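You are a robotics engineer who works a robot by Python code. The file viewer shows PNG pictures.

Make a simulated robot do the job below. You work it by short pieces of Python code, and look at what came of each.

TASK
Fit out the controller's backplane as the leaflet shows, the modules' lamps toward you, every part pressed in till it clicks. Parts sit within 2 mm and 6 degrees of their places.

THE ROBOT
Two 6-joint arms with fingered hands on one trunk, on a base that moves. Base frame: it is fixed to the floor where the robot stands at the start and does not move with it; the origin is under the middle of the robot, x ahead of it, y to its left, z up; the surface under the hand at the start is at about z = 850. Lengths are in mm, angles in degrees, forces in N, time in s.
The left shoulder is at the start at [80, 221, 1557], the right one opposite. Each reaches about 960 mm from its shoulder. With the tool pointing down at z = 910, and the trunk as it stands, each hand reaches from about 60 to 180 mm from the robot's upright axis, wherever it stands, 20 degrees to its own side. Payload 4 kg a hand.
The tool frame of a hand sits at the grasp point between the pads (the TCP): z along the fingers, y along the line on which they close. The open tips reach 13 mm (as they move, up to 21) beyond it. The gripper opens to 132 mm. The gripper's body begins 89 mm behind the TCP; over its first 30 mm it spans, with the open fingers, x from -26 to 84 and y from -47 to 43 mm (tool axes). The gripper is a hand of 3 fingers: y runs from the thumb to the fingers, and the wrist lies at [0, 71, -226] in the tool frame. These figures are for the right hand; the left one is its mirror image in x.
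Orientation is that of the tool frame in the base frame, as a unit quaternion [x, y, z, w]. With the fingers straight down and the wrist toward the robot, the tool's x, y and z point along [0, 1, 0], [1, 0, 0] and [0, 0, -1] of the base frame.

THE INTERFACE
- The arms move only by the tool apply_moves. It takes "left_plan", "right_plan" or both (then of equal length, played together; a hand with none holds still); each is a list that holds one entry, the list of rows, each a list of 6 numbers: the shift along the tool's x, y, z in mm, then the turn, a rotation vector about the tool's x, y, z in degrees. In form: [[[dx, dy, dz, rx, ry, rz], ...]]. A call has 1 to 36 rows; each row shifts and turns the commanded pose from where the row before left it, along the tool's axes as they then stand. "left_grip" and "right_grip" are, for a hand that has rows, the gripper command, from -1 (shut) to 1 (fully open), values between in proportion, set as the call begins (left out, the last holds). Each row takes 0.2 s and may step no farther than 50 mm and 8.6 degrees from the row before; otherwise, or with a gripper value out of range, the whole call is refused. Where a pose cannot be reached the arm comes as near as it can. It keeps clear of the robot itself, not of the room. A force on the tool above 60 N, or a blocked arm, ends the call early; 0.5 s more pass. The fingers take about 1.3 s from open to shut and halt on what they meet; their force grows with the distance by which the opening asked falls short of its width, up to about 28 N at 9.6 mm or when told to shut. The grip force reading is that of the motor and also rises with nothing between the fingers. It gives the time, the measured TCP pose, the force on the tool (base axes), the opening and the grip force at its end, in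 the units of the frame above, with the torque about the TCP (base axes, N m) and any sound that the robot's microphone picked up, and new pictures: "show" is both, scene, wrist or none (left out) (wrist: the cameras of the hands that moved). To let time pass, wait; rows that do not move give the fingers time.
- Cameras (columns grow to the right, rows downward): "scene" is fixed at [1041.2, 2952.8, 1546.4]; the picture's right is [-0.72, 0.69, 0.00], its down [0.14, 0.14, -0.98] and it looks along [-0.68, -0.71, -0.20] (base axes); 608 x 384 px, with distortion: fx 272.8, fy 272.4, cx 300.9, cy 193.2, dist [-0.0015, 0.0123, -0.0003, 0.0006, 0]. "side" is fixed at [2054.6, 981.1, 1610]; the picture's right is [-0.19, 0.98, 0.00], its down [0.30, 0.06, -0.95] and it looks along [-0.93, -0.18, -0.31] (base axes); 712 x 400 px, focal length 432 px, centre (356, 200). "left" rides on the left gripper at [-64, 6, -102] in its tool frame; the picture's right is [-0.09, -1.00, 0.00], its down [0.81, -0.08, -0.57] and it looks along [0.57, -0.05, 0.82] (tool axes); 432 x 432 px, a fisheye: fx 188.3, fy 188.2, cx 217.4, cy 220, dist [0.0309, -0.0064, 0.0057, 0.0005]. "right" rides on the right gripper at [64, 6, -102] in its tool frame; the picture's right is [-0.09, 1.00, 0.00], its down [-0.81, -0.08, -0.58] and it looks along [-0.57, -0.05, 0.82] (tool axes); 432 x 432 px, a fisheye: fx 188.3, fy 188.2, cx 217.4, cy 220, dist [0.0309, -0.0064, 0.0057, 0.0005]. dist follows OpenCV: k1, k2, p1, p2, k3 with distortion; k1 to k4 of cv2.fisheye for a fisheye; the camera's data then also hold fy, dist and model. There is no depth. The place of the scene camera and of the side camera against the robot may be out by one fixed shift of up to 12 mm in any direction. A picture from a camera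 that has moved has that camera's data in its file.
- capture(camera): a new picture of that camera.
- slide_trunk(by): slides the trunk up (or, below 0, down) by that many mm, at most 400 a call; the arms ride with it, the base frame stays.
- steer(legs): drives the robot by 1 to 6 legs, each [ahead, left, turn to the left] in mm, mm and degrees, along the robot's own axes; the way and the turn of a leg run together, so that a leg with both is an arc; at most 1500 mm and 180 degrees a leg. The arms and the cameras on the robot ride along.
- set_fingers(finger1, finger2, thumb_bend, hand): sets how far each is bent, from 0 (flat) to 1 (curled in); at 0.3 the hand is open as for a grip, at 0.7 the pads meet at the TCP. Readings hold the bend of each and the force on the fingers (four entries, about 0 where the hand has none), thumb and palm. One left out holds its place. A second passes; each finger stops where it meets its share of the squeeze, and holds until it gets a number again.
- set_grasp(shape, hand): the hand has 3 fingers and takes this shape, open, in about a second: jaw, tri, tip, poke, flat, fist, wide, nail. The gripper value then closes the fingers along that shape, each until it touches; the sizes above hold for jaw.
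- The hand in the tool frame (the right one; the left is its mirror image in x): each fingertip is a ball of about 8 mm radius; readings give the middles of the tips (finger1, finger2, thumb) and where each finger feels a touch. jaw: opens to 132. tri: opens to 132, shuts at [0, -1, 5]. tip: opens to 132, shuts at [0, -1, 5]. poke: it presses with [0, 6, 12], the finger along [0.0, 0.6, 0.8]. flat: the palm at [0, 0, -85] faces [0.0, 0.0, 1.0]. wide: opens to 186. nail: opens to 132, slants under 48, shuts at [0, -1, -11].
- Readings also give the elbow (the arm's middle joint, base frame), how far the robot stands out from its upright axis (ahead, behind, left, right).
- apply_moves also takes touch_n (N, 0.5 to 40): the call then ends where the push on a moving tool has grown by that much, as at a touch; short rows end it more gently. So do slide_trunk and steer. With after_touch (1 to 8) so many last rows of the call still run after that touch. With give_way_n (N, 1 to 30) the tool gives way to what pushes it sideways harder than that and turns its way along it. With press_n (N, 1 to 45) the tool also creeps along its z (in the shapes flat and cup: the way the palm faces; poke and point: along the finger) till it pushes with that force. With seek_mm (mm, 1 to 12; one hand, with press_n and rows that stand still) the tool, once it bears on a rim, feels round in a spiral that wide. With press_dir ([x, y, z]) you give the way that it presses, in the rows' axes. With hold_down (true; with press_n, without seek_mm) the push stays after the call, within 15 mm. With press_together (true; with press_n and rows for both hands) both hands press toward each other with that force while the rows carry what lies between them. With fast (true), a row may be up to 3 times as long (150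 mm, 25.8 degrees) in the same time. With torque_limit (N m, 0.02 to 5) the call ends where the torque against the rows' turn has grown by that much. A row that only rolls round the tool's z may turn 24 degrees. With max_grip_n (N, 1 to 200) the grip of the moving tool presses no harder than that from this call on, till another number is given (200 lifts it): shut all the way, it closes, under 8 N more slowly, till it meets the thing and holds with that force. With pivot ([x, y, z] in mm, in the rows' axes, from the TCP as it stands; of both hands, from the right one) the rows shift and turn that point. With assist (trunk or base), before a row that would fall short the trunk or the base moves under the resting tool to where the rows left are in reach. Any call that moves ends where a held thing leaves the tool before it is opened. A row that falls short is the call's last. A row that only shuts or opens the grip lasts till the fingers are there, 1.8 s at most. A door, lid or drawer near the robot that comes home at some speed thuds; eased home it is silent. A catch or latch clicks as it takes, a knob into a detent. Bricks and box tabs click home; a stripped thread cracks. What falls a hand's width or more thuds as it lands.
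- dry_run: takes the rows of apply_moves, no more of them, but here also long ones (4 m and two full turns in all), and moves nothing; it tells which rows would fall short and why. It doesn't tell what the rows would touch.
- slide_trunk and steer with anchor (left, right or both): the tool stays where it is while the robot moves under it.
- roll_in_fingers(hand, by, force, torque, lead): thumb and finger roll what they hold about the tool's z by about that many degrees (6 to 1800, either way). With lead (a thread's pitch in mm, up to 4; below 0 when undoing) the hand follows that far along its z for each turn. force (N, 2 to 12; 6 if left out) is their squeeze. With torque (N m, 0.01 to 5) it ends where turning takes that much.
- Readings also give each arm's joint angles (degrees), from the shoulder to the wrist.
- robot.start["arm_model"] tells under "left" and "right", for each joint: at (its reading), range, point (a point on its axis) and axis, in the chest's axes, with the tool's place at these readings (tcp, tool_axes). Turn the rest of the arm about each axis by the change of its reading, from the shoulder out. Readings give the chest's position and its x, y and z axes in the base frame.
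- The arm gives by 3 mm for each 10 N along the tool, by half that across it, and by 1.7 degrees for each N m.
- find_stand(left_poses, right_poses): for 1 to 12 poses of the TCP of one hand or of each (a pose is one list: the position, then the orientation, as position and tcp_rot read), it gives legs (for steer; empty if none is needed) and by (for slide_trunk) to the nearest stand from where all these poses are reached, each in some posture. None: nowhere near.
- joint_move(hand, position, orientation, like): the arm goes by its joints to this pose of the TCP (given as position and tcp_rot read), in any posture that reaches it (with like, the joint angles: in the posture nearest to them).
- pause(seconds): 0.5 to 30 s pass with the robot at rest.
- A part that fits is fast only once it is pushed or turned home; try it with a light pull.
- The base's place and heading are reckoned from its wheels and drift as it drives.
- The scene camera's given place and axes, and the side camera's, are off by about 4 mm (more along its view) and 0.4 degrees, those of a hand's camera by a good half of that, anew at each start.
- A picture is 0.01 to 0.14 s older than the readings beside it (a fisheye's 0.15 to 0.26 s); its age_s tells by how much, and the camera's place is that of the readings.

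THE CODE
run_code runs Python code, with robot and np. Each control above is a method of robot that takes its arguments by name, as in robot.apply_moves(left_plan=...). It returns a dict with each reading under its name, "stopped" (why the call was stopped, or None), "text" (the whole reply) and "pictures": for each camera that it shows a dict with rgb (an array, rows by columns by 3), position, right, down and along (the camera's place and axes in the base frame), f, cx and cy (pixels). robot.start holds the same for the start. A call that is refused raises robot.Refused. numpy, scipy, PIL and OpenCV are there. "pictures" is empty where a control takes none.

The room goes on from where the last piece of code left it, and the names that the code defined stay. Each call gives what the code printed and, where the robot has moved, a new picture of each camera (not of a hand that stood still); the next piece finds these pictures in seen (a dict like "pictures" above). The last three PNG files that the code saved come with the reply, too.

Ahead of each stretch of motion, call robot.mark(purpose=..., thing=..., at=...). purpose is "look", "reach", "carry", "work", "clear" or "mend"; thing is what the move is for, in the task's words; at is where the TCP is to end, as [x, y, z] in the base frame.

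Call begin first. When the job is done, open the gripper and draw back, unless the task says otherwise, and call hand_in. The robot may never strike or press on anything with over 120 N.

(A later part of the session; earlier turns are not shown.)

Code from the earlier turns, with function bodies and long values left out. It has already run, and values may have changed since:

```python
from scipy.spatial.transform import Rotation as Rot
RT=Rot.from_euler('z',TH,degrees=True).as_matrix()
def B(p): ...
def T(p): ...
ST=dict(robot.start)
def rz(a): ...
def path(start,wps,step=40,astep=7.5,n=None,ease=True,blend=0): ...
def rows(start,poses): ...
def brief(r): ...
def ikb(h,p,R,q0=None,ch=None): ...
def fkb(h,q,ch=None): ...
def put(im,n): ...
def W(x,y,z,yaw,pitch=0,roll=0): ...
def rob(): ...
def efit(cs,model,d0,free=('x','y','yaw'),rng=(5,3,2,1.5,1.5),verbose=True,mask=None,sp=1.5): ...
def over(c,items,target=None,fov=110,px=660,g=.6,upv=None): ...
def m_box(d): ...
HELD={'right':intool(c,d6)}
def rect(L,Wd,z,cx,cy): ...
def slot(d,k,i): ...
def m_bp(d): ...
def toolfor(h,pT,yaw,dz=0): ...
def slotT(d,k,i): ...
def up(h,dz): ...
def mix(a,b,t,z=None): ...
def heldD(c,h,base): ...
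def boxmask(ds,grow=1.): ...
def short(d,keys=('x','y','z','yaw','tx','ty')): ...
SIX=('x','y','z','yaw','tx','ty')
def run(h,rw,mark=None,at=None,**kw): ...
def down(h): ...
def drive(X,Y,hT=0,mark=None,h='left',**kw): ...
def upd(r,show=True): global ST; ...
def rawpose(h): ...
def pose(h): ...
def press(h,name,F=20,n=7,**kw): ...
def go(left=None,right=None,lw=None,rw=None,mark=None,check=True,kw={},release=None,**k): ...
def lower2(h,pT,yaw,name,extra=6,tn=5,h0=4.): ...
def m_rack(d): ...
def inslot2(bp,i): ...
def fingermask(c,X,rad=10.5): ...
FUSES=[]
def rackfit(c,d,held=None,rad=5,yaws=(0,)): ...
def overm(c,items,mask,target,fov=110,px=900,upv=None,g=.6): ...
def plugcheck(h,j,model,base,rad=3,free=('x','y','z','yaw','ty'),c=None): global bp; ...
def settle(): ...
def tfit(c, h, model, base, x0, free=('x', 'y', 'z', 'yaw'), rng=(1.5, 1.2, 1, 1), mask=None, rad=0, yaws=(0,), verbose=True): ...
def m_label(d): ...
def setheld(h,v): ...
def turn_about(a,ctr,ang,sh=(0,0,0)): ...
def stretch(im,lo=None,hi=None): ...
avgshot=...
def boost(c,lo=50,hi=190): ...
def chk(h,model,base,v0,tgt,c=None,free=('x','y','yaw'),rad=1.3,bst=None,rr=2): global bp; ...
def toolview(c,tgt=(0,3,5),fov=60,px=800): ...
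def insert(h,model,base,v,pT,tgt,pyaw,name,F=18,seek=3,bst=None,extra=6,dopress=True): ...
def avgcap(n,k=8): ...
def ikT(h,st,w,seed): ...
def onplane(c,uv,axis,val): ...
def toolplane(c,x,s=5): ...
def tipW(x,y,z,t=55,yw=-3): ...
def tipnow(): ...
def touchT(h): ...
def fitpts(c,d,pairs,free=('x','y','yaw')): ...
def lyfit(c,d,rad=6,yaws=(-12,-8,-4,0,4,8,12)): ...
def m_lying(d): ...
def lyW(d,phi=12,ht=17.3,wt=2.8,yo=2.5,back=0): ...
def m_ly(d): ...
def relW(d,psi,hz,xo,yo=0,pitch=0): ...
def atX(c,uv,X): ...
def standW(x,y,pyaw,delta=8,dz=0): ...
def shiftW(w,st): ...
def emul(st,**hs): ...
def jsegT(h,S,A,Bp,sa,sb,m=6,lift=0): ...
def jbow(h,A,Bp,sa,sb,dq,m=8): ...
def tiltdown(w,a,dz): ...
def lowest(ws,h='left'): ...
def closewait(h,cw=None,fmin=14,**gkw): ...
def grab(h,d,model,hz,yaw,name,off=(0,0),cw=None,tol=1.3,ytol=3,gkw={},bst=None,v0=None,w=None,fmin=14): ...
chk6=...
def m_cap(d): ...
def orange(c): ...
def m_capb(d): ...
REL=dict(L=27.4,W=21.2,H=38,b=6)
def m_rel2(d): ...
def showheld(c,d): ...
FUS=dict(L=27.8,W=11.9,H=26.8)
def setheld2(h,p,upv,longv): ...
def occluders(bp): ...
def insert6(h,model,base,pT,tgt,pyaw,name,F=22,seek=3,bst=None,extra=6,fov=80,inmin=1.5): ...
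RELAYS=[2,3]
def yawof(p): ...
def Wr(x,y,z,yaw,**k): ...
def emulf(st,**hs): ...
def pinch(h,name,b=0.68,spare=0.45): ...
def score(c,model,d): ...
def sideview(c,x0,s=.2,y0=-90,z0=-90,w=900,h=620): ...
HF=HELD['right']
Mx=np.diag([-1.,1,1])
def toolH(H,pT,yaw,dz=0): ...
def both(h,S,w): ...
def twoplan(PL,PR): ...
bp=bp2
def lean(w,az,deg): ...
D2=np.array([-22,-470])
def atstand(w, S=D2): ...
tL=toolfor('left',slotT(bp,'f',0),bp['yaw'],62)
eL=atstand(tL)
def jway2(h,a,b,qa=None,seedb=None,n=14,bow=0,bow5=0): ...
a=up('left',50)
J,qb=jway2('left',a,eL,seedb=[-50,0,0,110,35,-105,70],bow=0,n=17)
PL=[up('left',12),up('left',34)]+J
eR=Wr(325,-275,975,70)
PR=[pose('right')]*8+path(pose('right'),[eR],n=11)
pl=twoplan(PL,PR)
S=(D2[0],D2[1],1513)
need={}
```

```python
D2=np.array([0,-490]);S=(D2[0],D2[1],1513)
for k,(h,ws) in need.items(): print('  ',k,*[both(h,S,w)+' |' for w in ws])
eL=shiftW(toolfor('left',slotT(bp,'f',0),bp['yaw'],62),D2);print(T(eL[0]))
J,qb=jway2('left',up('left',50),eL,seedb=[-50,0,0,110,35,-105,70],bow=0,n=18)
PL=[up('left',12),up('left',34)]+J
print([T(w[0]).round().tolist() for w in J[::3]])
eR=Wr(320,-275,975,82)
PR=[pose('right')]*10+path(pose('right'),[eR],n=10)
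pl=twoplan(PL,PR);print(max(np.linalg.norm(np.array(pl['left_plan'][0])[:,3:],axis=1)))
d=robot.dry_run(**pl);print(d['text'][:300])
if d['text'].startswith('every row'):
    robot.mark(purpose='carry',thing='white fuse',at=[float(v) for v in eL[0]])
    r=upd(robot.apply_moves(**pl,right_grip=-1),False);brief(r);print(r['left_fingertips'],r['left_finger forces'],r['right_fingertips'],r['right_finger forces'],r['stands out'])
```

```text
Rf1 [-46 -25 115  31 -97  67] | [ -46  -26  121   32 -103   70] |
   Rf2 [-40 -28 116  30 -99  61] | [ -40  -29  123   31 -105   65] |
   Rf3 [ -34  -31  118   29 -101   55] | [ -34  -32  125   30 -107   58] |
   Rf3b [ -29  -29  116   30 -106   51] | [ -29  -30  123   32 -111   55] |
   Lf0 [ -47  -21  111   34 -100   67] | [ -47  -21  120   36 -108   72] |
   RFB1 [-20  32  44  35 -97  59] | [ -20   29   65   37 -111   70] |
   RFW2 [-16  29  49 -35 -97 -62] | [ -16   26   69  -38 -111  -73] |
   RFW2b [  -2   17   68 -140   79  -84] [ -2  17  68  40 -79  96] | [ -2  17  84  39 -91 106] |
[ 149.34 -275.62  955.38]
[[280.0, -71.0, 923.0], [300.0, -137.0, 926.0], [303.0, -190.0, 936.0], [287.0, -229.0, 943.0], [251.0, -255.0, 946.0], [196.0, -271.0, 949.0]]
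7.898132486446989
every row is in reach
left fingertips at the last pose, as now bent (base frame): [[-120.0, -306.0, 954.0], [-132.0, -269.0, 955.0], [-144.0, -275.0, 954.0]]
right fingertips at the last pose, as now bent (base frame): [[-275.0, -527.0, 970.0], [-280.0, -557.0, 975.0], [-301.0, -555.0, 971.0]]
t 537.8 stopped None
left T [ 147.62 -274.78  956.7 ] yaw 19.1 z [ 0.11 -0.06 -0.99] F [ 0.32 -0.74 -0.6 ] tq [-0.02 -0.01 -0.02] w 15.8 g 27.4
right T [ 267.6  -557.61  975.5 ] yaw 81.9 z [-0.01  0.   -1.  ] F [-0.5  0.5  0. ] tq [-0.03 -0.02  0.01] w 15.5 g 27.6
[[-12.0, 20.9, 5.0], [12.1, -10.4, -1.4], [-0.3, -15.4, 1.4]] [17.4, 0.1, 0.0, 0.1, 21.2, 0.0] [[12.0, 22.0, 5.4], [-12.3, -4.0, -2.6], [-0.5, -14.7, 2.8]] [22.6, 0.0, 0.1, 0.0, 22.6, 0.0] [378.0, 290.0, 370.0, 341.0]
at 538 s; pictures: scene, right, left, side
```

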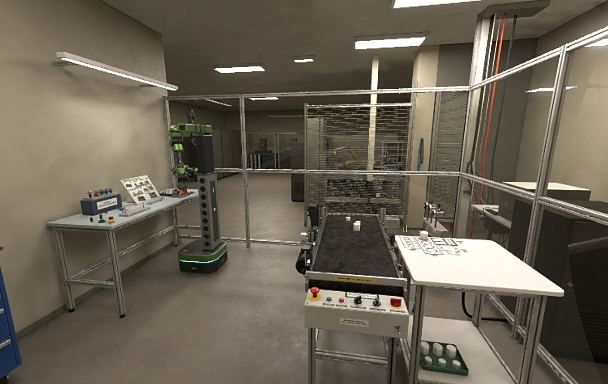

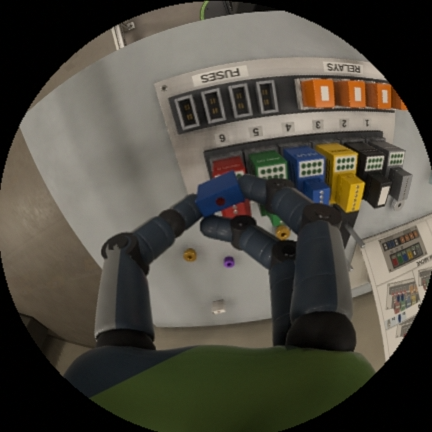

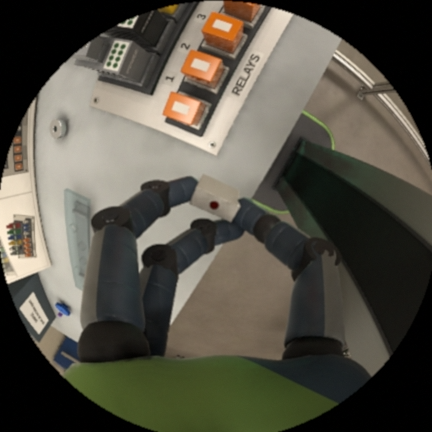

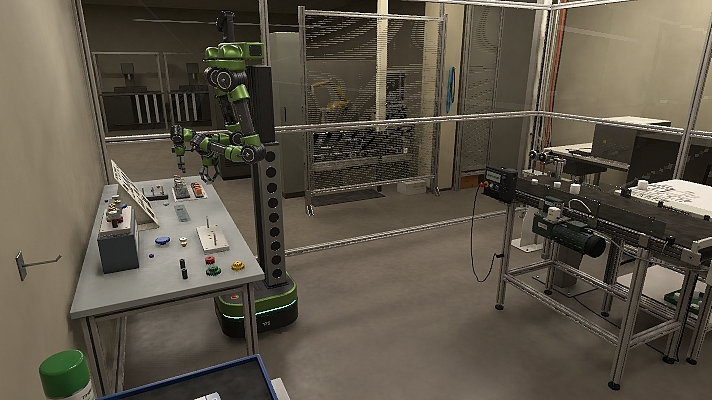

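```python
drive(-2,-486,0,mark=('carry','white fuse'))
settle();c=avgshot('left',5);print(ST['stands out'])
hd=heldD(c,'left',FUS);bp,mk=rackfit(c,bp,hd,10,yaws=(-1,0,1))
put(overm(c,[(m_rack,bp),(m_box,hd)],mk,slotT(bp,'f',0)+[10,0,20],fov=200,px=1000),'a.png')
```

```text
t 539.7 stopped None
left T [ 201.19 -482.95  955.4 ] yaw 18.3 z [ 0.11 -0.06 -0.99] F [ 0.26 -0.32  0.1 ] tq [-0.01 -0.02  0.  ] w 15.2 g 28.5
right T [ 314.2  -767.44  976.3 ] yaw 80.8 z [-0. -0. -1.] F [-0.88 -0.34  0.2 ] tq [-0.03 -0.    0.02] w 15.5 g 27.6
robot [  -1.76 -490.98   -0.3 ]
[378.0, 290.0, 369.0, 341.0]
rack {'x': 296.9, 'y': -449.99, 'z': 875.44, 'yaw': -0.8}
at 540 s; pictures: scene, right, left, side, a.png
```

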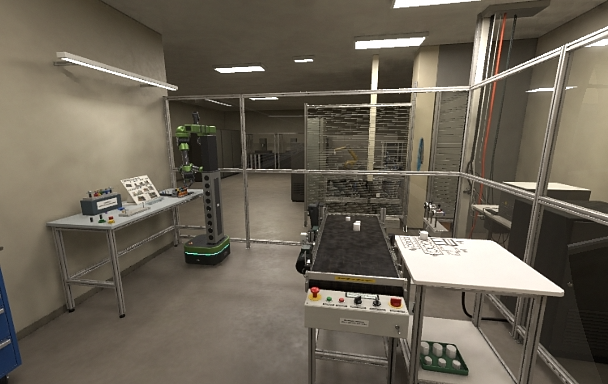

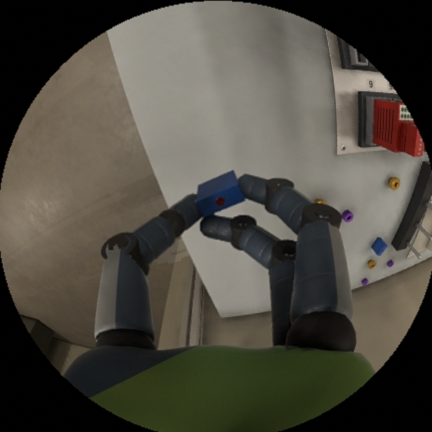

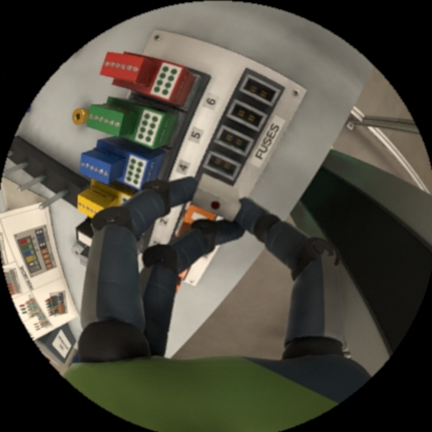

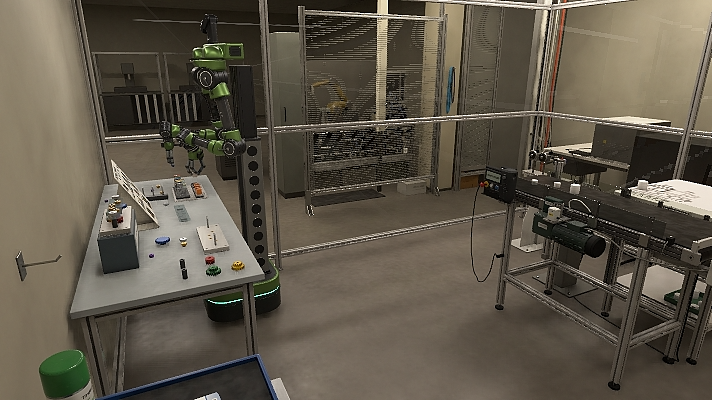

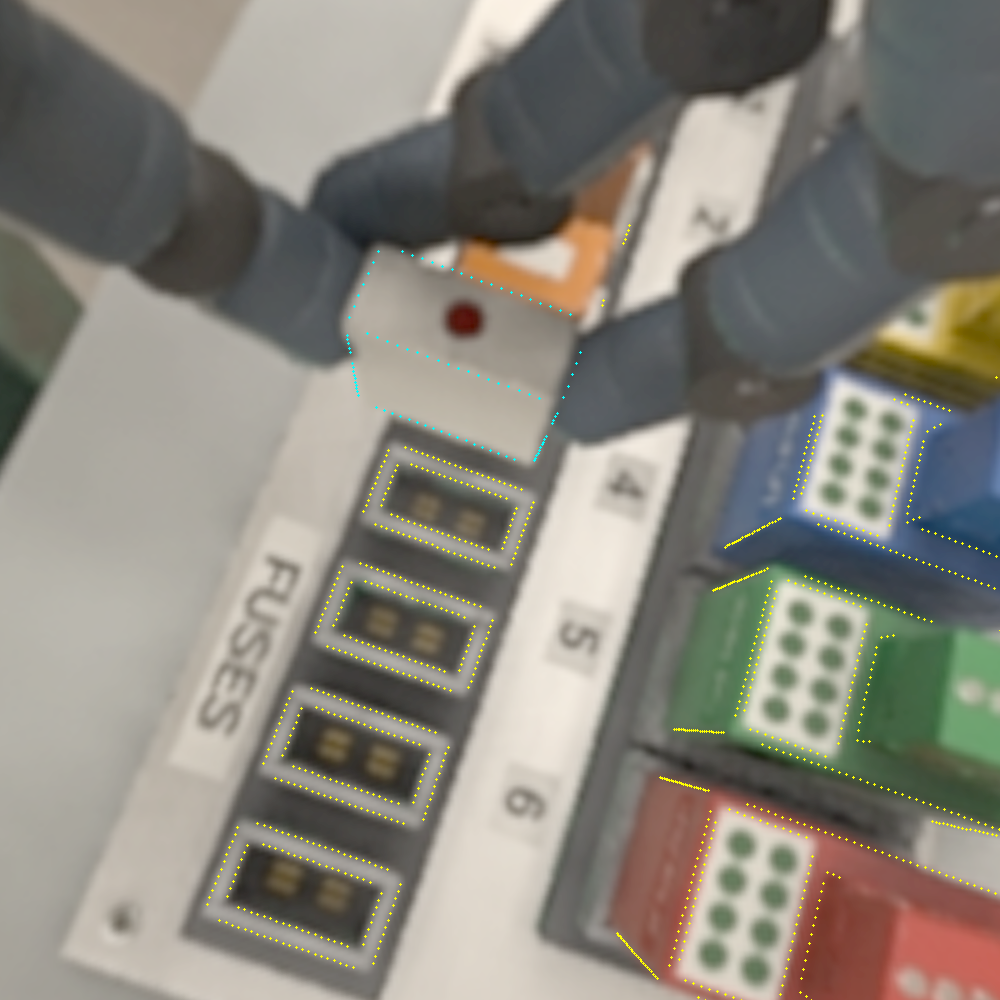

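```python
c=avgshot('left',6)
for bst in (None,(60,200)):
    v,hh,cu,dd=tfit(boost(c,*bst) if bst else c,'left',m_box,FUS,[-5.4,1.2,20.7,-109.2,3.4,6.5],free=SIX);print(hh[0],hh[1].round(3).tolist())
HELD['left']=hh
def chain(t,sg):
    # rough joint places from the tip (tool frame)
    t=np.array(t,float);y=t[1]*sg
    return np.array([t,[t[0],sg*(y+16+max(0,12-y)*.2),t[2]-14.5],[t[0],sg*(41+.62*y if y>0 else 41+.3*y),-40+max(0,y-12)*.25],[t[0],sg*33,-88]])
def clearance(h,w,tips=None,fuses=None):
    tips=tips or ST[h+'_fingertips'];bx={}
    for j in range(6): d=inslot2(bp,j);bx['m%d'%j]=d
    for k in RELAYS: q=slotT(bp,'r',k);bx['r%d'%k]=dict(REL,x=q[0],y=q[1],z=q[2]-8.5,yaw=bp['yaw'])
    for k in (FUSES if fuses is None else fuses): q=slotT(bp,'f',k);bx['f%d'%k]=dict(FUS,x=q[0],y=q[1],z=q[2]-9,yaw=bp['yaw'])
    for k in range(4): q=slotT(bp,'f',k);bx['rim%d'%k]=dict(L=bp['foL'],W=bp['foW'],H=10,x=q[0],y=q[1],z=q[2]-10,yaw=bp['yaw'])
    for nm,t,sg in zip(('f1','f2','th'),tips,(1,1,-1)):
        C=chain(t,sg);res={}
        for i,(r0_,r1_) in enumerate(((8,9),(9,10),(10,11))):
            for s in np.linspace(0,1,9):
                P=T(w[0]+w[1]@(C[i]+(C[i+1]-C[i])*s));rr=r0_+(r1_-r0_)*s
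                for k,d in bx.items():
                    q=rz(-d['yaw'])@(P-[d['x'],d['y'],d['z']+d['H']/2]);e=np.linalg.norm(np.maximum(np.abs(q)-[d['L']/2,d['W']/2,d['H']/2],0))-rr
                    res[k]=min(res.get(k,99),e)
        print(' ',nm,{k:round(float(e),1) for k,e in sorted(res.items(),key=lambda a:a[1])[:3]})
clearance('left',toolfor('left',slotT(bp,'f',0),bp['yaw'],-9))
put(over(boost(c,30,210),[(m_box,heldD(c,'left',FUS))],fov=60),'a.png')
```

```text
in tool [  -5.37    1.63   22.26 -109.74    1.04    3.46] {}
[-5.37  1.63 22.26] [[-0.337, 0.941, -0.037], [0.94, 0.339, 0.051], [0.06, -0.018, -0.998]]
in tool [  -5.03    1.89   23.33 -109.37    0.94    2.61] {}
[-5.03  1.89 23.33] [[-0.331, 0.943, -0.031], [0.942, 0.332, 0.038], [0.046, -0.016, -0.999]]
  f1 {'rim0': 3.2, 'm3': 4.4, 'm4': 8.0}
  f2 {'rim0': 7.1, 'r3': 10.3, 'm3': 25.9}
  th {'rim0': 4.4, 'rim1': 13.5, 'r3': 33.0}
at 540 s; pictures: a.png
```

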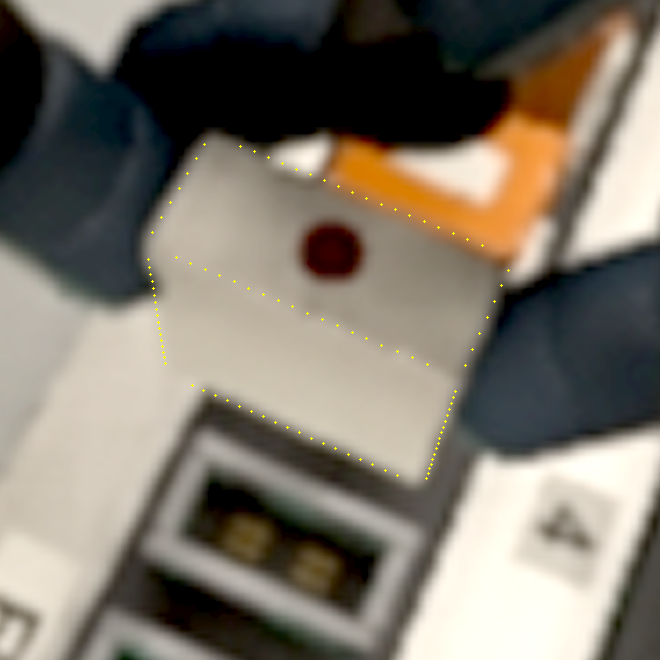

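```python
v,hh,cu,dd=tfit(c,'left',m_box,FUS,[-5.3,1.5,22.7,-109.5,1,4.2],free=('x','y','yaw'));HELD['left']=hh
pT=slotT(bp,'f',0);t1=toolfor('left',pT,bp['yaw'],11)
r=go(left=[mix(pose('left'),t1,1,930),t1],mark=('carry','white fuse'),step=20)
settle();c,hd,pT=chk6('left',m_box,FUS,lambda b:slotT(b,'f',0),free=('x','y','yaw'),fov=100)
print(ST['left_fingertips'],ST['left_finger forces'],ST['left_joint angles'])
```

```text
in tool [  -5.1     1.43   22.7  -109.33    1.      4.2 ] {}
t 541.5 stopped None
left T [ 203.4  -487.85  905.9 ] yaw 18.6 z [ 0.08 -0.02 -1.  ] F [-0.16  0.12 -0.2 ] tq [ 0.02 -0.02  0.01] w 15.2 g 28.1
right T [ 315.56 -770.46  974.5 ] yaw 80.8 z [-0.  0. -1.] F [-0.58  0.06 -0.3 ] tq [0.01 0.02 0.  ] w 15.5 g 27.8
held {'x': 208.48, 'y': -492.54, 'z': 884.24, 'yaw': 0.39, 'tx': -0.04, 'ty': -0.16} [-5.11  0.71 22.65]
rack {'x': 296.38, 'y': -450.48, 'z': 875.04, 'yaw': -0.94}
to go [  0.17  -1.51 -10.8 ] dyaw -1.327319628102373
[[-11.8, 19.7, 4.2], [12.5, -9.9, -2.1], [0.0, -16.7, 1.4]] [18.6, 0.0, 0.1, 0.0, 21.7, 0.0] [-47.3, -18.7, 0.0, 113.2, 35.2, -105.8, 71.5]
at 542 s; pictures: scene, left, side, a.png
```

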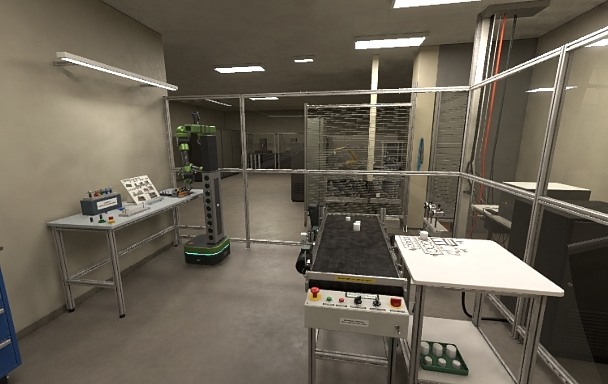

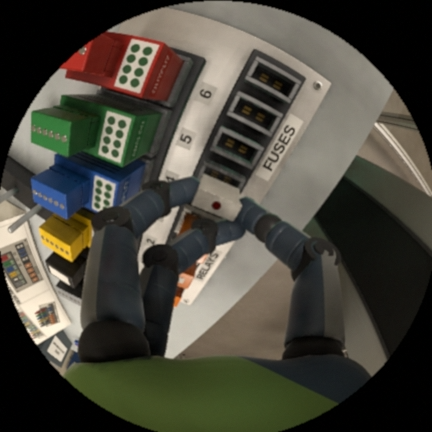

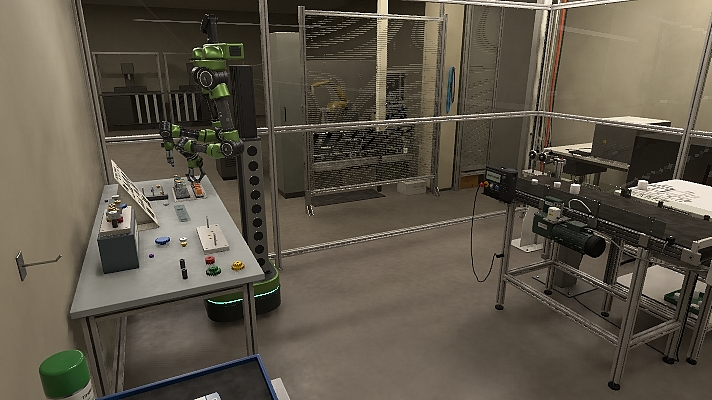

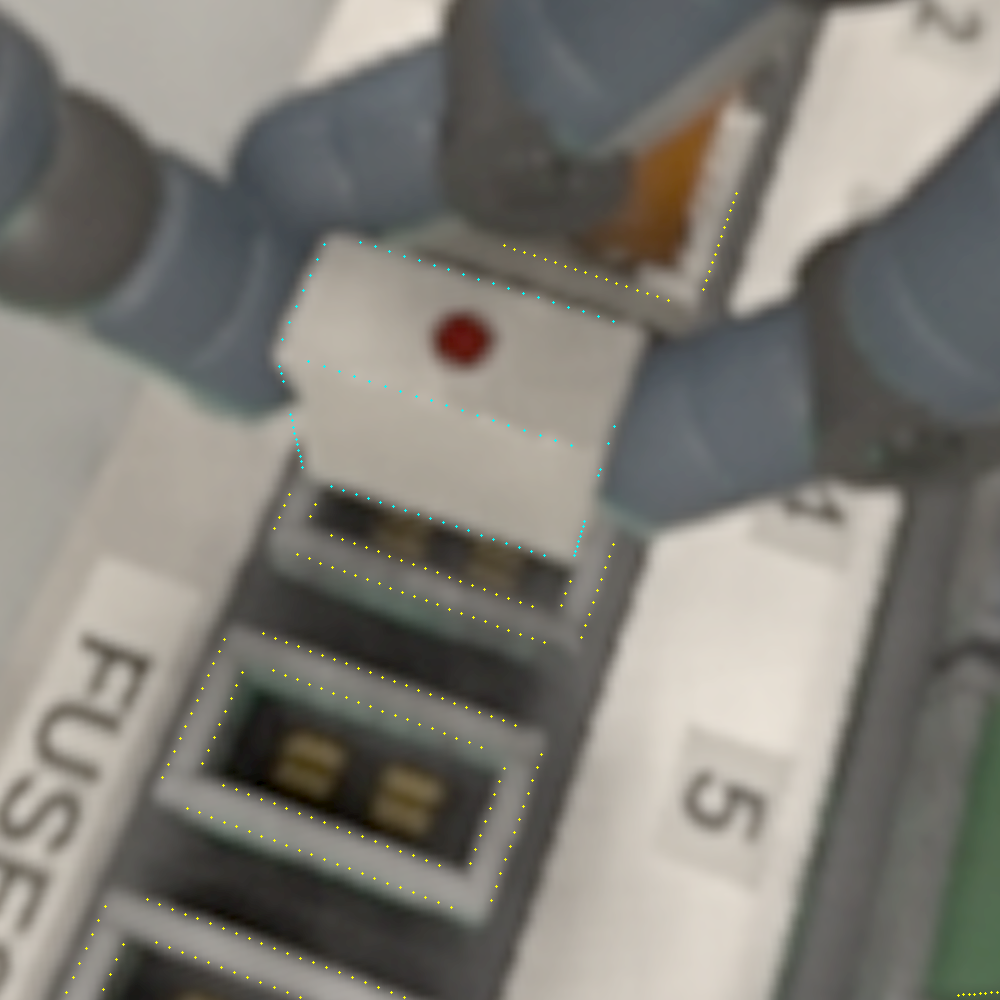

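```python
def m_fs(d):
    Ed=[]
    for i in range(4):
        if i in FUSES: continue
        o=slot(d,'f',i);Ed+=rect(d['fiL'],d['fiW'],o[2],o[0],o[1])+rect(d['foL'],d['foW'],o[2],o[0],o[1])
    return Ed
def fsfit(c,d,held,free=('x','y')):
    mk=boxmask(occluders(d)+[dict(held,L=held['L']+3,W=held['W']+3,H=held['H']+1)],0)
    return efit(c,m_fs,d,free,rng=(1.3,1.1,1,1),mask=mk,verbose=False,sp=1.2),mk
for fr in [('x','y'),('x','y','yaw'),('x','y','z','yaw'),('x','y','z','yaw','fp','fiW','foW')]:
    e,mk=fsfit(c,bp,hd,fr);print(fr,slotT(e,'f',0),round(e['yaw'],2),[round(e[k],2) for k in ('fp','fiW','foW')])
print(slotT(bp,'f',0),short(hd))
e,mk=fsfit(c,bp,hd,('x','y','z','yaw'))
put(overm(boost(c,20,200),[(m_fs,e),(m_box,hd)],mk,slotT(e,'f',1),fov=100,px=1000),'a.png')
```

```text
('x', 'y') [ 208.64 -494.07  873.44] -0.94 [28, np.float64(12.3), np.float64(18.82)]
('x', 'y', 'yaw') [ 208.6  -494.07  873.44] -0.9 [28, np.float64(12.3), np.float64(18.82)]
('x', 'y', 'z', 'yaw') [ 208.62 -494.05  873.67] -0.89 [28, np.float64(12.3), np.float64(18.82)]
('x', 'y', 'z', 'yaw', 'fp', 'fiW', 'foW') [ 208.58 -493.93  873.22] -0.9 [np.float64(28.09), np.float64(12.02), np.float64(19.1)]
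[ 208.66 -494.04  873.44] {'x': 208.48, 'y': -492.54, 'z': 884.24, 'yaw': 0.39, 'tx': -0.04, 'ty': -0.16}
at 542 s; pictures: a.png
```

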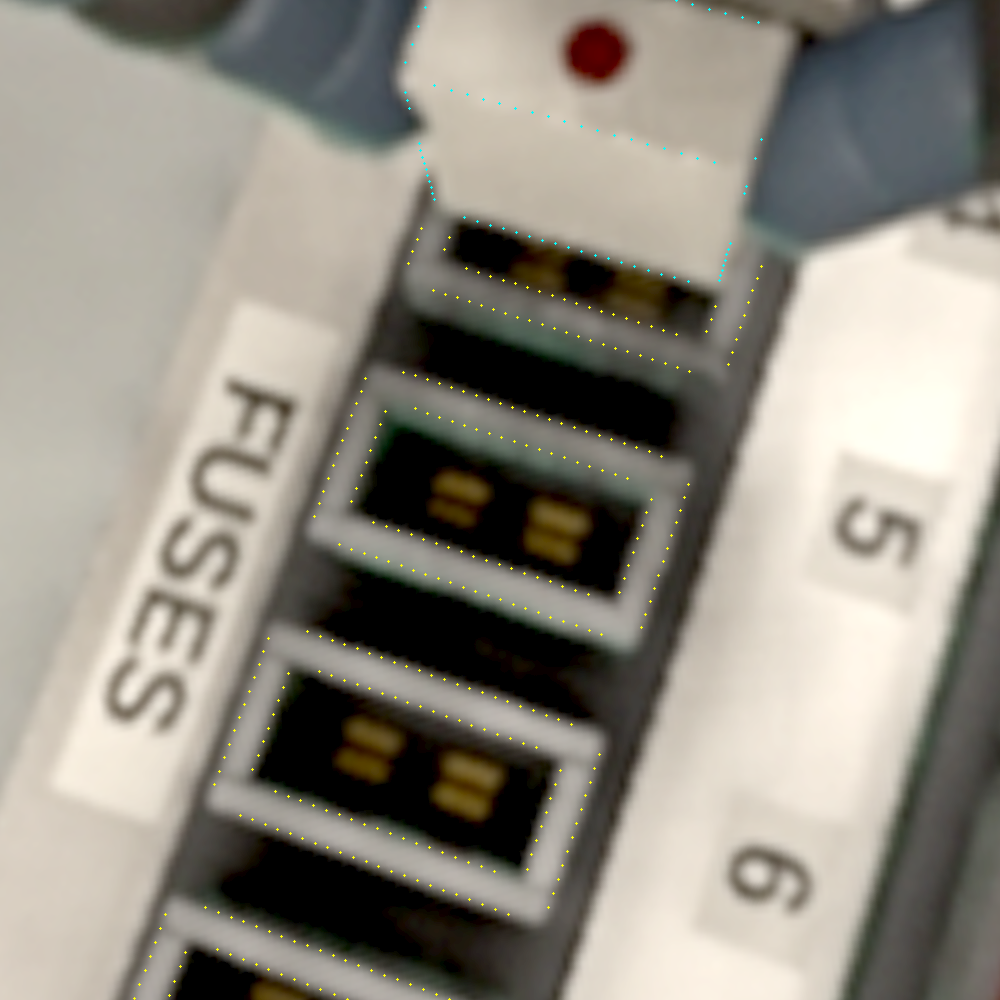

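```python
r=lower2('left',pT,bp['yaw'],'white fuse',extra=7,tn=4,h0=3)
settle();c,hd,pT=chk6('left',m_box,FUS,lambda b:slotT(b,'f',0),rr=2,free=('x','y','yaw'),fov=70)
print(ST['left_fingertips'],ST['left_finger forces'],T(ST['left_mean force']))
```

```text
t 543.6 stopped stopped in row 6 (left hand): the force on the tool changed by as much as was asked; the commanded pose now lies on the row's line, as far along as the tool got
left T [ 204.52 -490.19  896.4 ] yaw 17.6 z [ 0.07 -0.02 -1.  ] F [-0.92 -0.06 -0.1 ] tq [ 0.01  0.01 -0.01] w 15.2 g 27.8
right T [ 315.5  -770.54  974.5 ] yaw 80.8 z [-0.  0. -1.] F [-0.3 -0.9  0.5] tq [ 0.02 -0.02 -0.02] w 15.5 g 28.4
  >> stopped in row 6 (left hand): the force on the tool changed by as much as was asked; the commanded pose now lies on the row's line, as far along as the tool got
went down 10.2 of gap 10.8
held {'x': 207.61, 'y': -494.52, 'z': 874.49, 'yaw': 0.11, 'tx': -0.14, 'ty': -0.14} [-4.72  0.5  22.62]
rack {'x': 295.81, 'y': -450.76, 'z': 875.11, 'yaw': -0.82}
to go [ 0.57  0.01 -0.98] dyaw -0.9247796723107342
[[-11.8, 19.7, 4.2], [12.2, -10.7, -1.2], [-0.3, -15.8, 2.7]] [19.1, 0.0, 0.1, 0.0, 22.3, 0.1] [-0.76 -0.19 -0.37]
at 544 s; pictures: scene, left, side, a.png
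```

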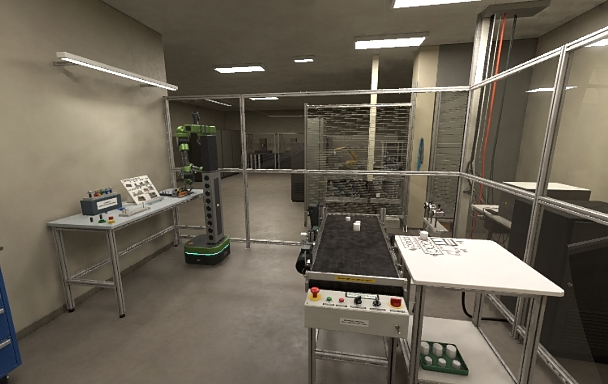

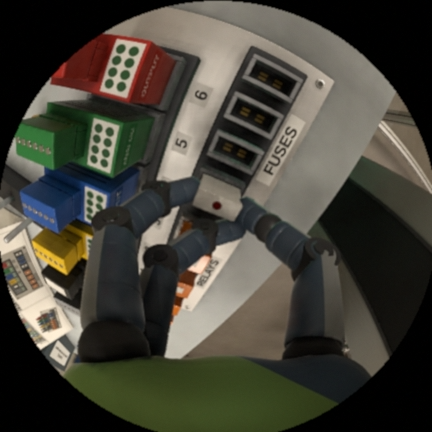

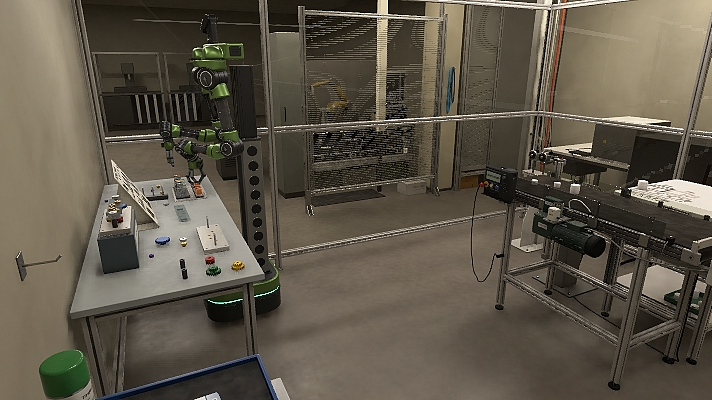

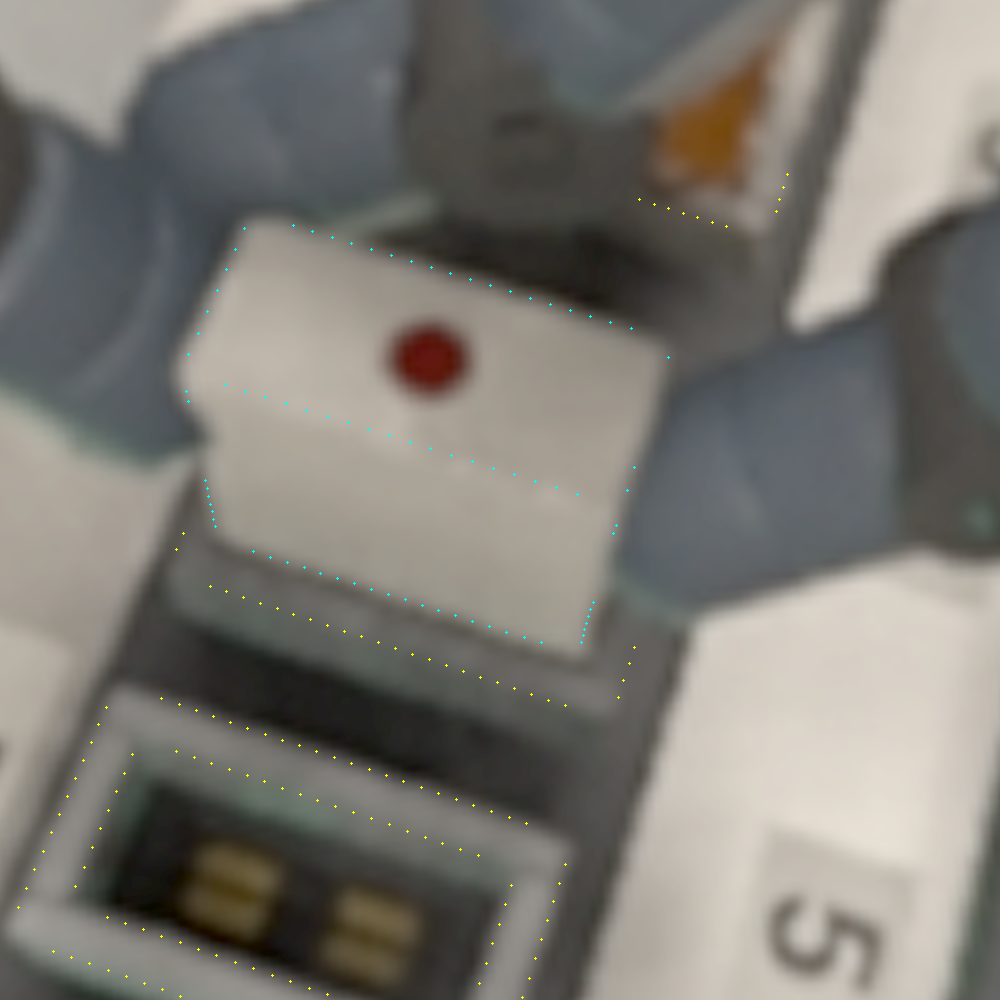

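```python
def fpress(h,name,F,n,first=None):
    z0=rawpose(h)[0][2];rw=([first] if first is not None else [])+[[0.]*6]*n
    r=run(h,rw,mark=('work',name),at=pose(h)[0]+[0,0,-7],press_n=F,press_dir=down(h))
    print('sank %.1f'%(z0-rawpose(h)[0][2]),T(r[h+'_mean force']) if h+'_mean force' in r else None,r[h+'_fingertips'],r[h+'_finger forces']);return r,z0-rawpose(h)[0][2]
tg=toolfor('left',[pT[0]-.3,pT[1],hd['z']],bp['yaw'],0)
r,s=fpress('left','white fuse',8,4,rows(pose('left'),[tg])[0])
c,hd,pT=chk6('left',m_box,FUS,lambda b:slotT(b,'f',0),rr=2,free=('x','y','yaw'),fov=70)
```

```text
t 545.3 stopped None
left T [ 204.12 -489.89  893.5 ] yaw 16.5 z [ 0.06 -0.02 -1.  ] F [-0.84 -0.62  6.4 ] tq [ 0.   -0.01  0.05] w 15.3 g 28.0
right T [ 315.3  -770.64  974.4 ] yaw 80.8 z [-0.  0. -1.] F [-0.36  0.52 -0.6 ] tq [-0.    0.05 -0.01] w 15.5 g 28.1
sank 2.9 [-0.64 -0.27  4.51] [[-11.8, 19.7, 4.2], [12.2, -10.7, -1.2], [0.1, -16.9, 2.9]] [19.6, 0.1, 0.1, 0.1, 23.8, 0.0]
held {'x': 207.64, 'y': -494.08, 'z': 870.83, 'yaw': 0.17, 'tx': 0.21, 'ty': 0.5} [-4.46  0.32 22.6 ]
rack {'x': 296.32, 'y': -450.89, 'z': 874.69, 'yaw': -0.8}
to go [ 1.06 -0.58  2.26] dyaw -0.9763820302433714
at 545 s; pictures: scene, left, side, a.png
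```

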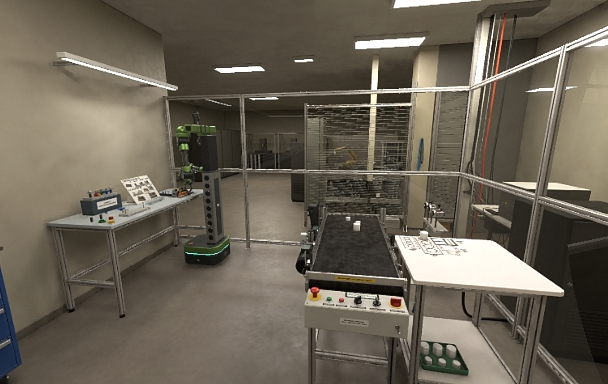

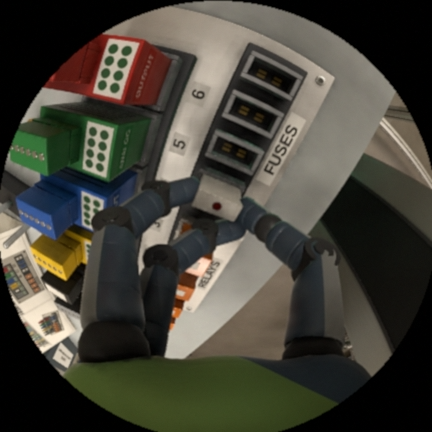

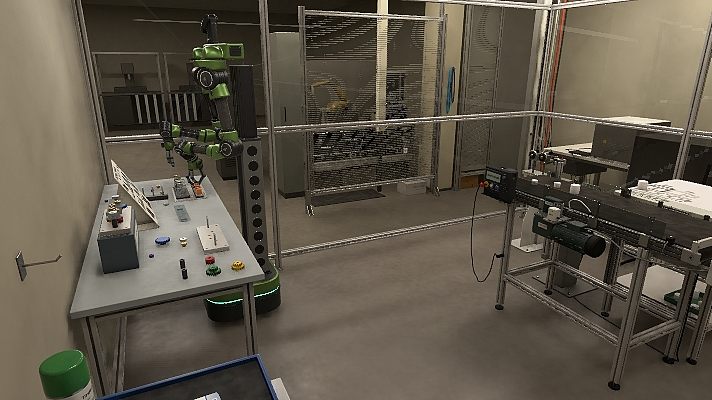

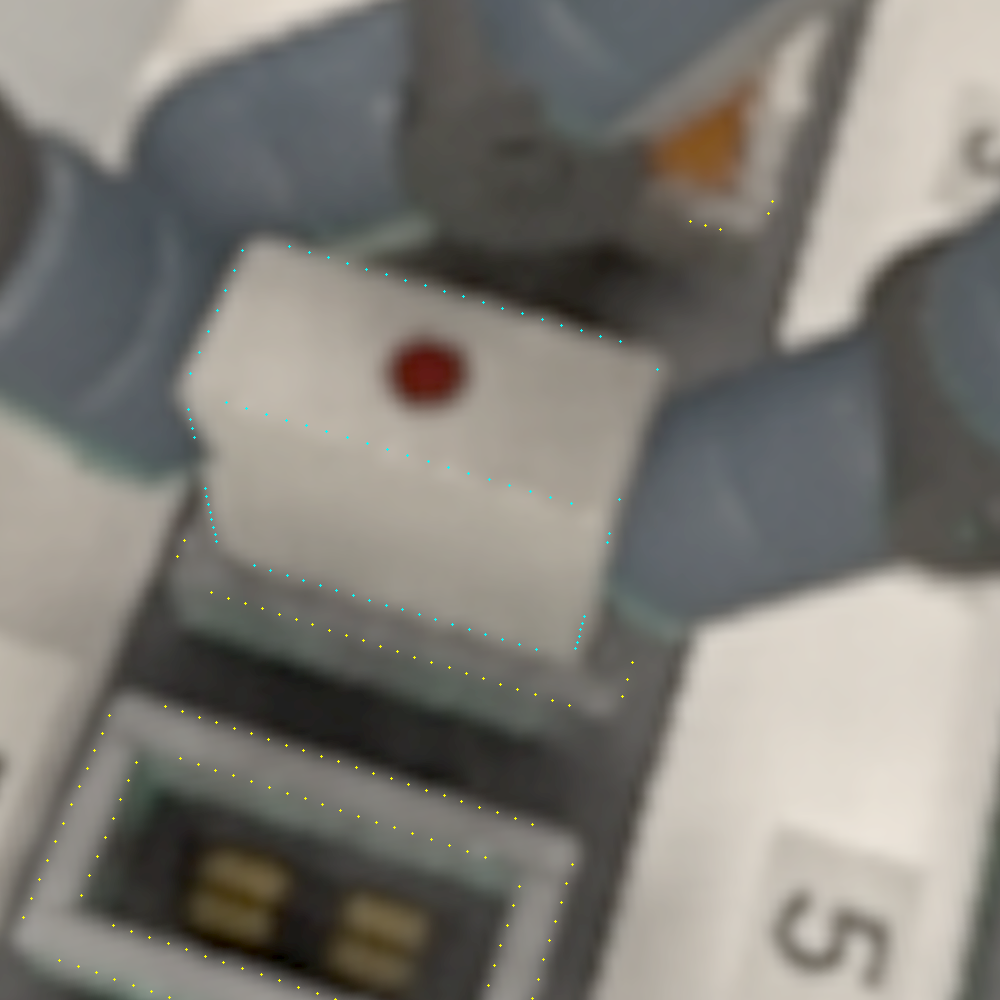

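```python
r=press('left','white fuse',F=18,n=6,seek_mm=2)
print(ST['left_fingertips'],ST['left_finger forces'])
c,hd,pT=chk6('left',m_box,FUS,lambda b:slotT(b,'f',0),rr=2,free=('x','y','yaw'),fov=70)
```

```text
t 549.0 stopped stopped in row 6 (left hand): it sank and bears again, or is held from two sides; the commanded pose is now the measured one
left T [ 205.04 -490.33  887.6 ] yaw 16.4 z [ 0.07 -0.02 -1.  ] F [-0.96  1.22  2.5 ] tq [-0.04  0.08  0.06] w 15.4 g 27.6
right T [ 315.5  -770.54  974.5 ] yaw 80.8 z [-0.  0. -1.] F [ 0.18 -0.26  1.3 ] tq [-0.03  0.02  0.01] w 15.5 g 28.2
  >> the left tool went since the first touch: [-0.2, -0.3, -6.3]
  >> heard: snap
  >> stopped in row 6 (left hand): it sank and bears again, or is held from two sides; the commanded pose is now the measured one
sank 5.6 [-1.23, 0.77, 8.16]
[[-11.8, 19.7, 4.2], [12.2, -10.7, -1.2], [0.1, -16.9, 2.9]] [19.5, 0.0, 0.0, 0.0, 24.4, 0.1]
held {'x': 208.04, 'y': -494.39, 'z': 865.11, 'yaw': -0.01, 'tx': -0.05, 'ty': 0.45} [-4.35  0.46 22.61]
rack {'x': 296.58, 'y': -451.1, 'z': 875.18, 'yaw': -0.93}
to go [ 0.83 -0.29  8.47] dyaw -0.9155839560556984
at 549 s; pictures: scene, left, side, a.png
```

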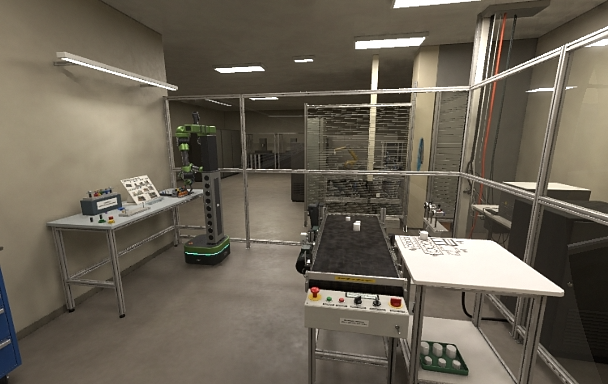

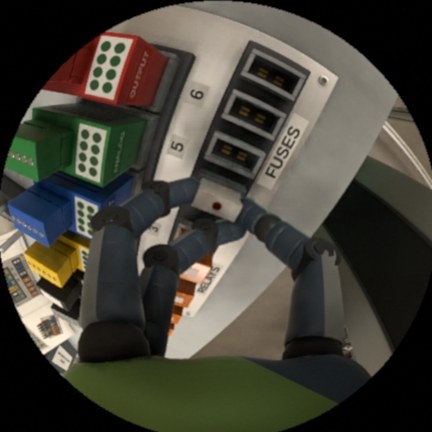

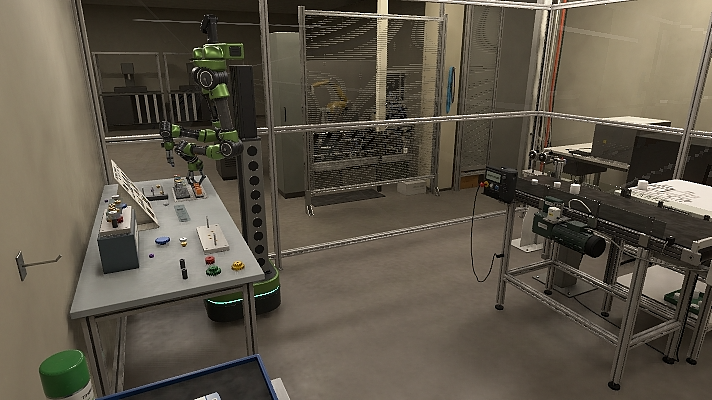

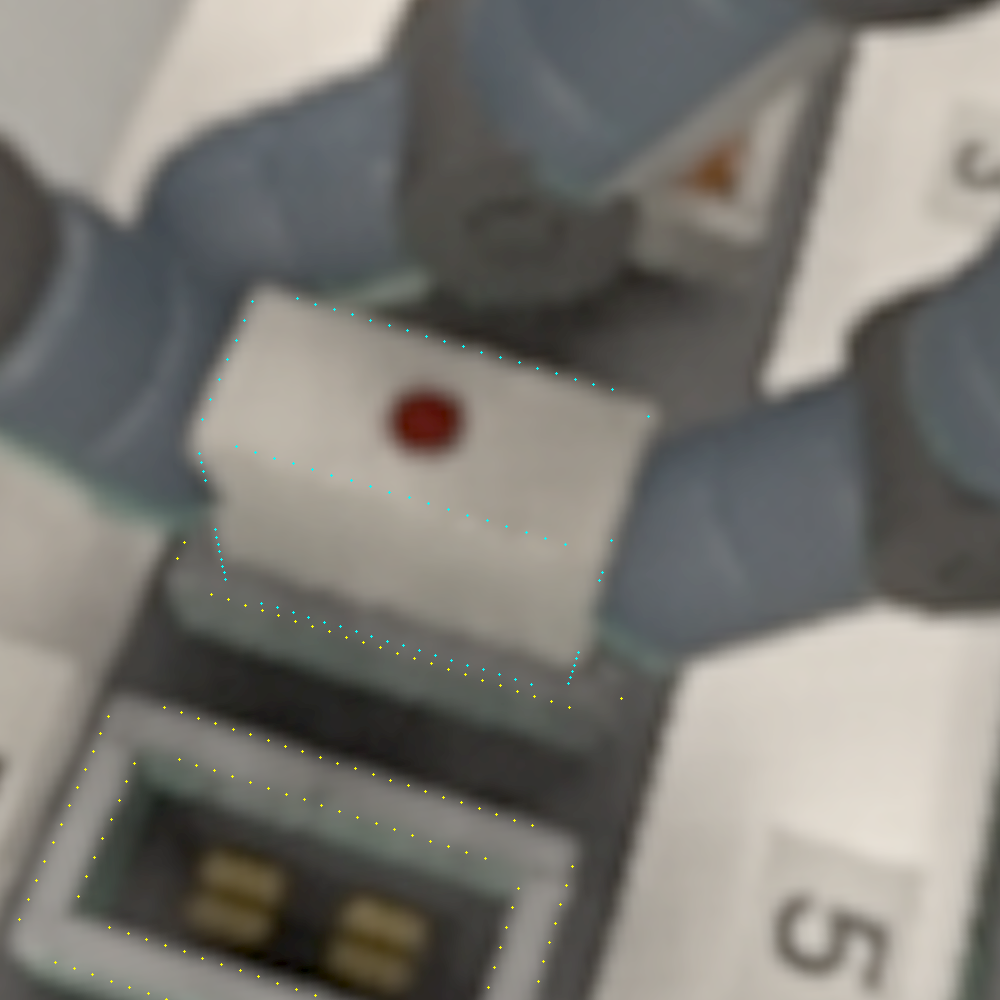

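```python
FUSES[:]=[0]
for y2 in (-5,8,24.5):
    clearance('left',pose('left'),tips=[[-12,24.5,5],[12,y2,3],[0,-25.5,4]])
cR=avgshot('right',5)
v,hh,cu,dd=tfit(cR,'right',m_box,FUS,[4.9,1.8,22,-70.3,-1.5,5],free=SIX,rad=1.8);print(hh[0],hh[1].round(3).tolist(),ST['right_fingertips']);HELD['right']=hh
put(over(boost(cR,10,180),[(m_box,heldD(cR,'right',FUS))],fov=60),'a.png')
tR=toolfor('right',slotT(bp,'f',1),bp['yaw'],45)
J,qb=jway2('right',pose('right'),tR,seedb=[-45,-25,0,120,32,-105,70],n=18);print(qb)
for w in J: print(T(w[0]).round(),round(yawof(w)),(RT.T@w[1])[:,2].round(2))
```

```text
f1 {'f0': 1.3, 'm3': 2.7, 'rim0': 4.3}
  f2 {'f0': 0.7, 'rim0': 3.4, 'r3': 8.4}
  th {'rim0': 5.7, 'f0': 6.2, 'rim1': 12.9}
  f1 {'f0': 1.3, 'm3': 2.7, 'rim0': 4.3}
  f2 {'f0': 4.6, 'rim0': 6.2, 'r3': 6.3}
  th {'rim0': 5.7, 'f0': 6.2, 'rim1': 12.9}
  f1 {'f0': 1.3, 'm3': 2.7, 'rim0': 4.3}
  f2 {'r3': 7.6, 'm3': 8.7, 'f0': 9.6}
  th {'rim0': 5.7, 'f0': 6.2, 'rim1': 12.9}
in tool [  5.75   2.45  23.47 -70.69  -1.16   1.3 ] {}
[ 5.75  2.45 23.47] [[0.331, 0.943, 0.027], [0.944, -0.331, 0.015], [0.023, 0.02, -1.0]] [[11.9, 21.0, 4.8], [-12.3, -4.0, -2.6], [-0.2, -14.7, 3.6]]
[ -39.12  -20.6     0.    119.89   37.81 -115.41   70.43]
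[ 328. -748.  969.] 77 [ 0.08  0.06 -1.  ]
[ 339. -725.  964.] 73 [ 0.15  0.11 -0.98]
[ 347. -703.  962.] 68 [ 0.22  0.16 -0.96]
[ 354. -682.  960.] 63 [ 0.28  0.19 -0.94]
[ 358. -663.  958.] 58 [ 0.33  0.22 -0.92]
[ 360. -644.  957.] 52 [ 0.37  0.24 -0.9 ]
[ 360. -627.  956.] 45 [ 0.4   0.25 -0.88]
[ 357. -612.  955.] 38 [ 0.42  0.26 -0.87]
[ 352. -598.  954.] 31 [ 0.43  0.25 -0.87]
[ 344. -585.  952.] 23 [ 0.43  0.24 -0.87]
[ 334. -573.  949.] 16 [ 0.42  0.23 -0.88]
[ 322. -563.  947.] 9 [ 0.4   0.21 -0.89]
[ 308. -554.  944.] 3 [ 0.36  0.18 -0.91]
[ 291. -546.  942.] -2 [ 0.32  0.16 -0.94]
[ 272. -539.  941.] -7 [ 0.26  0.13 -0.96]
[ 251. -534.  940.] -12 [ 0.19  0.1  -0.98]
[ 228. -530.  940.] -16 [ 0.11  0.06 -0.99]
[ 204. -528.  942.] -20 [ 0.02  0.02 -1.  ]
at 549 s; pictures: a.png
```

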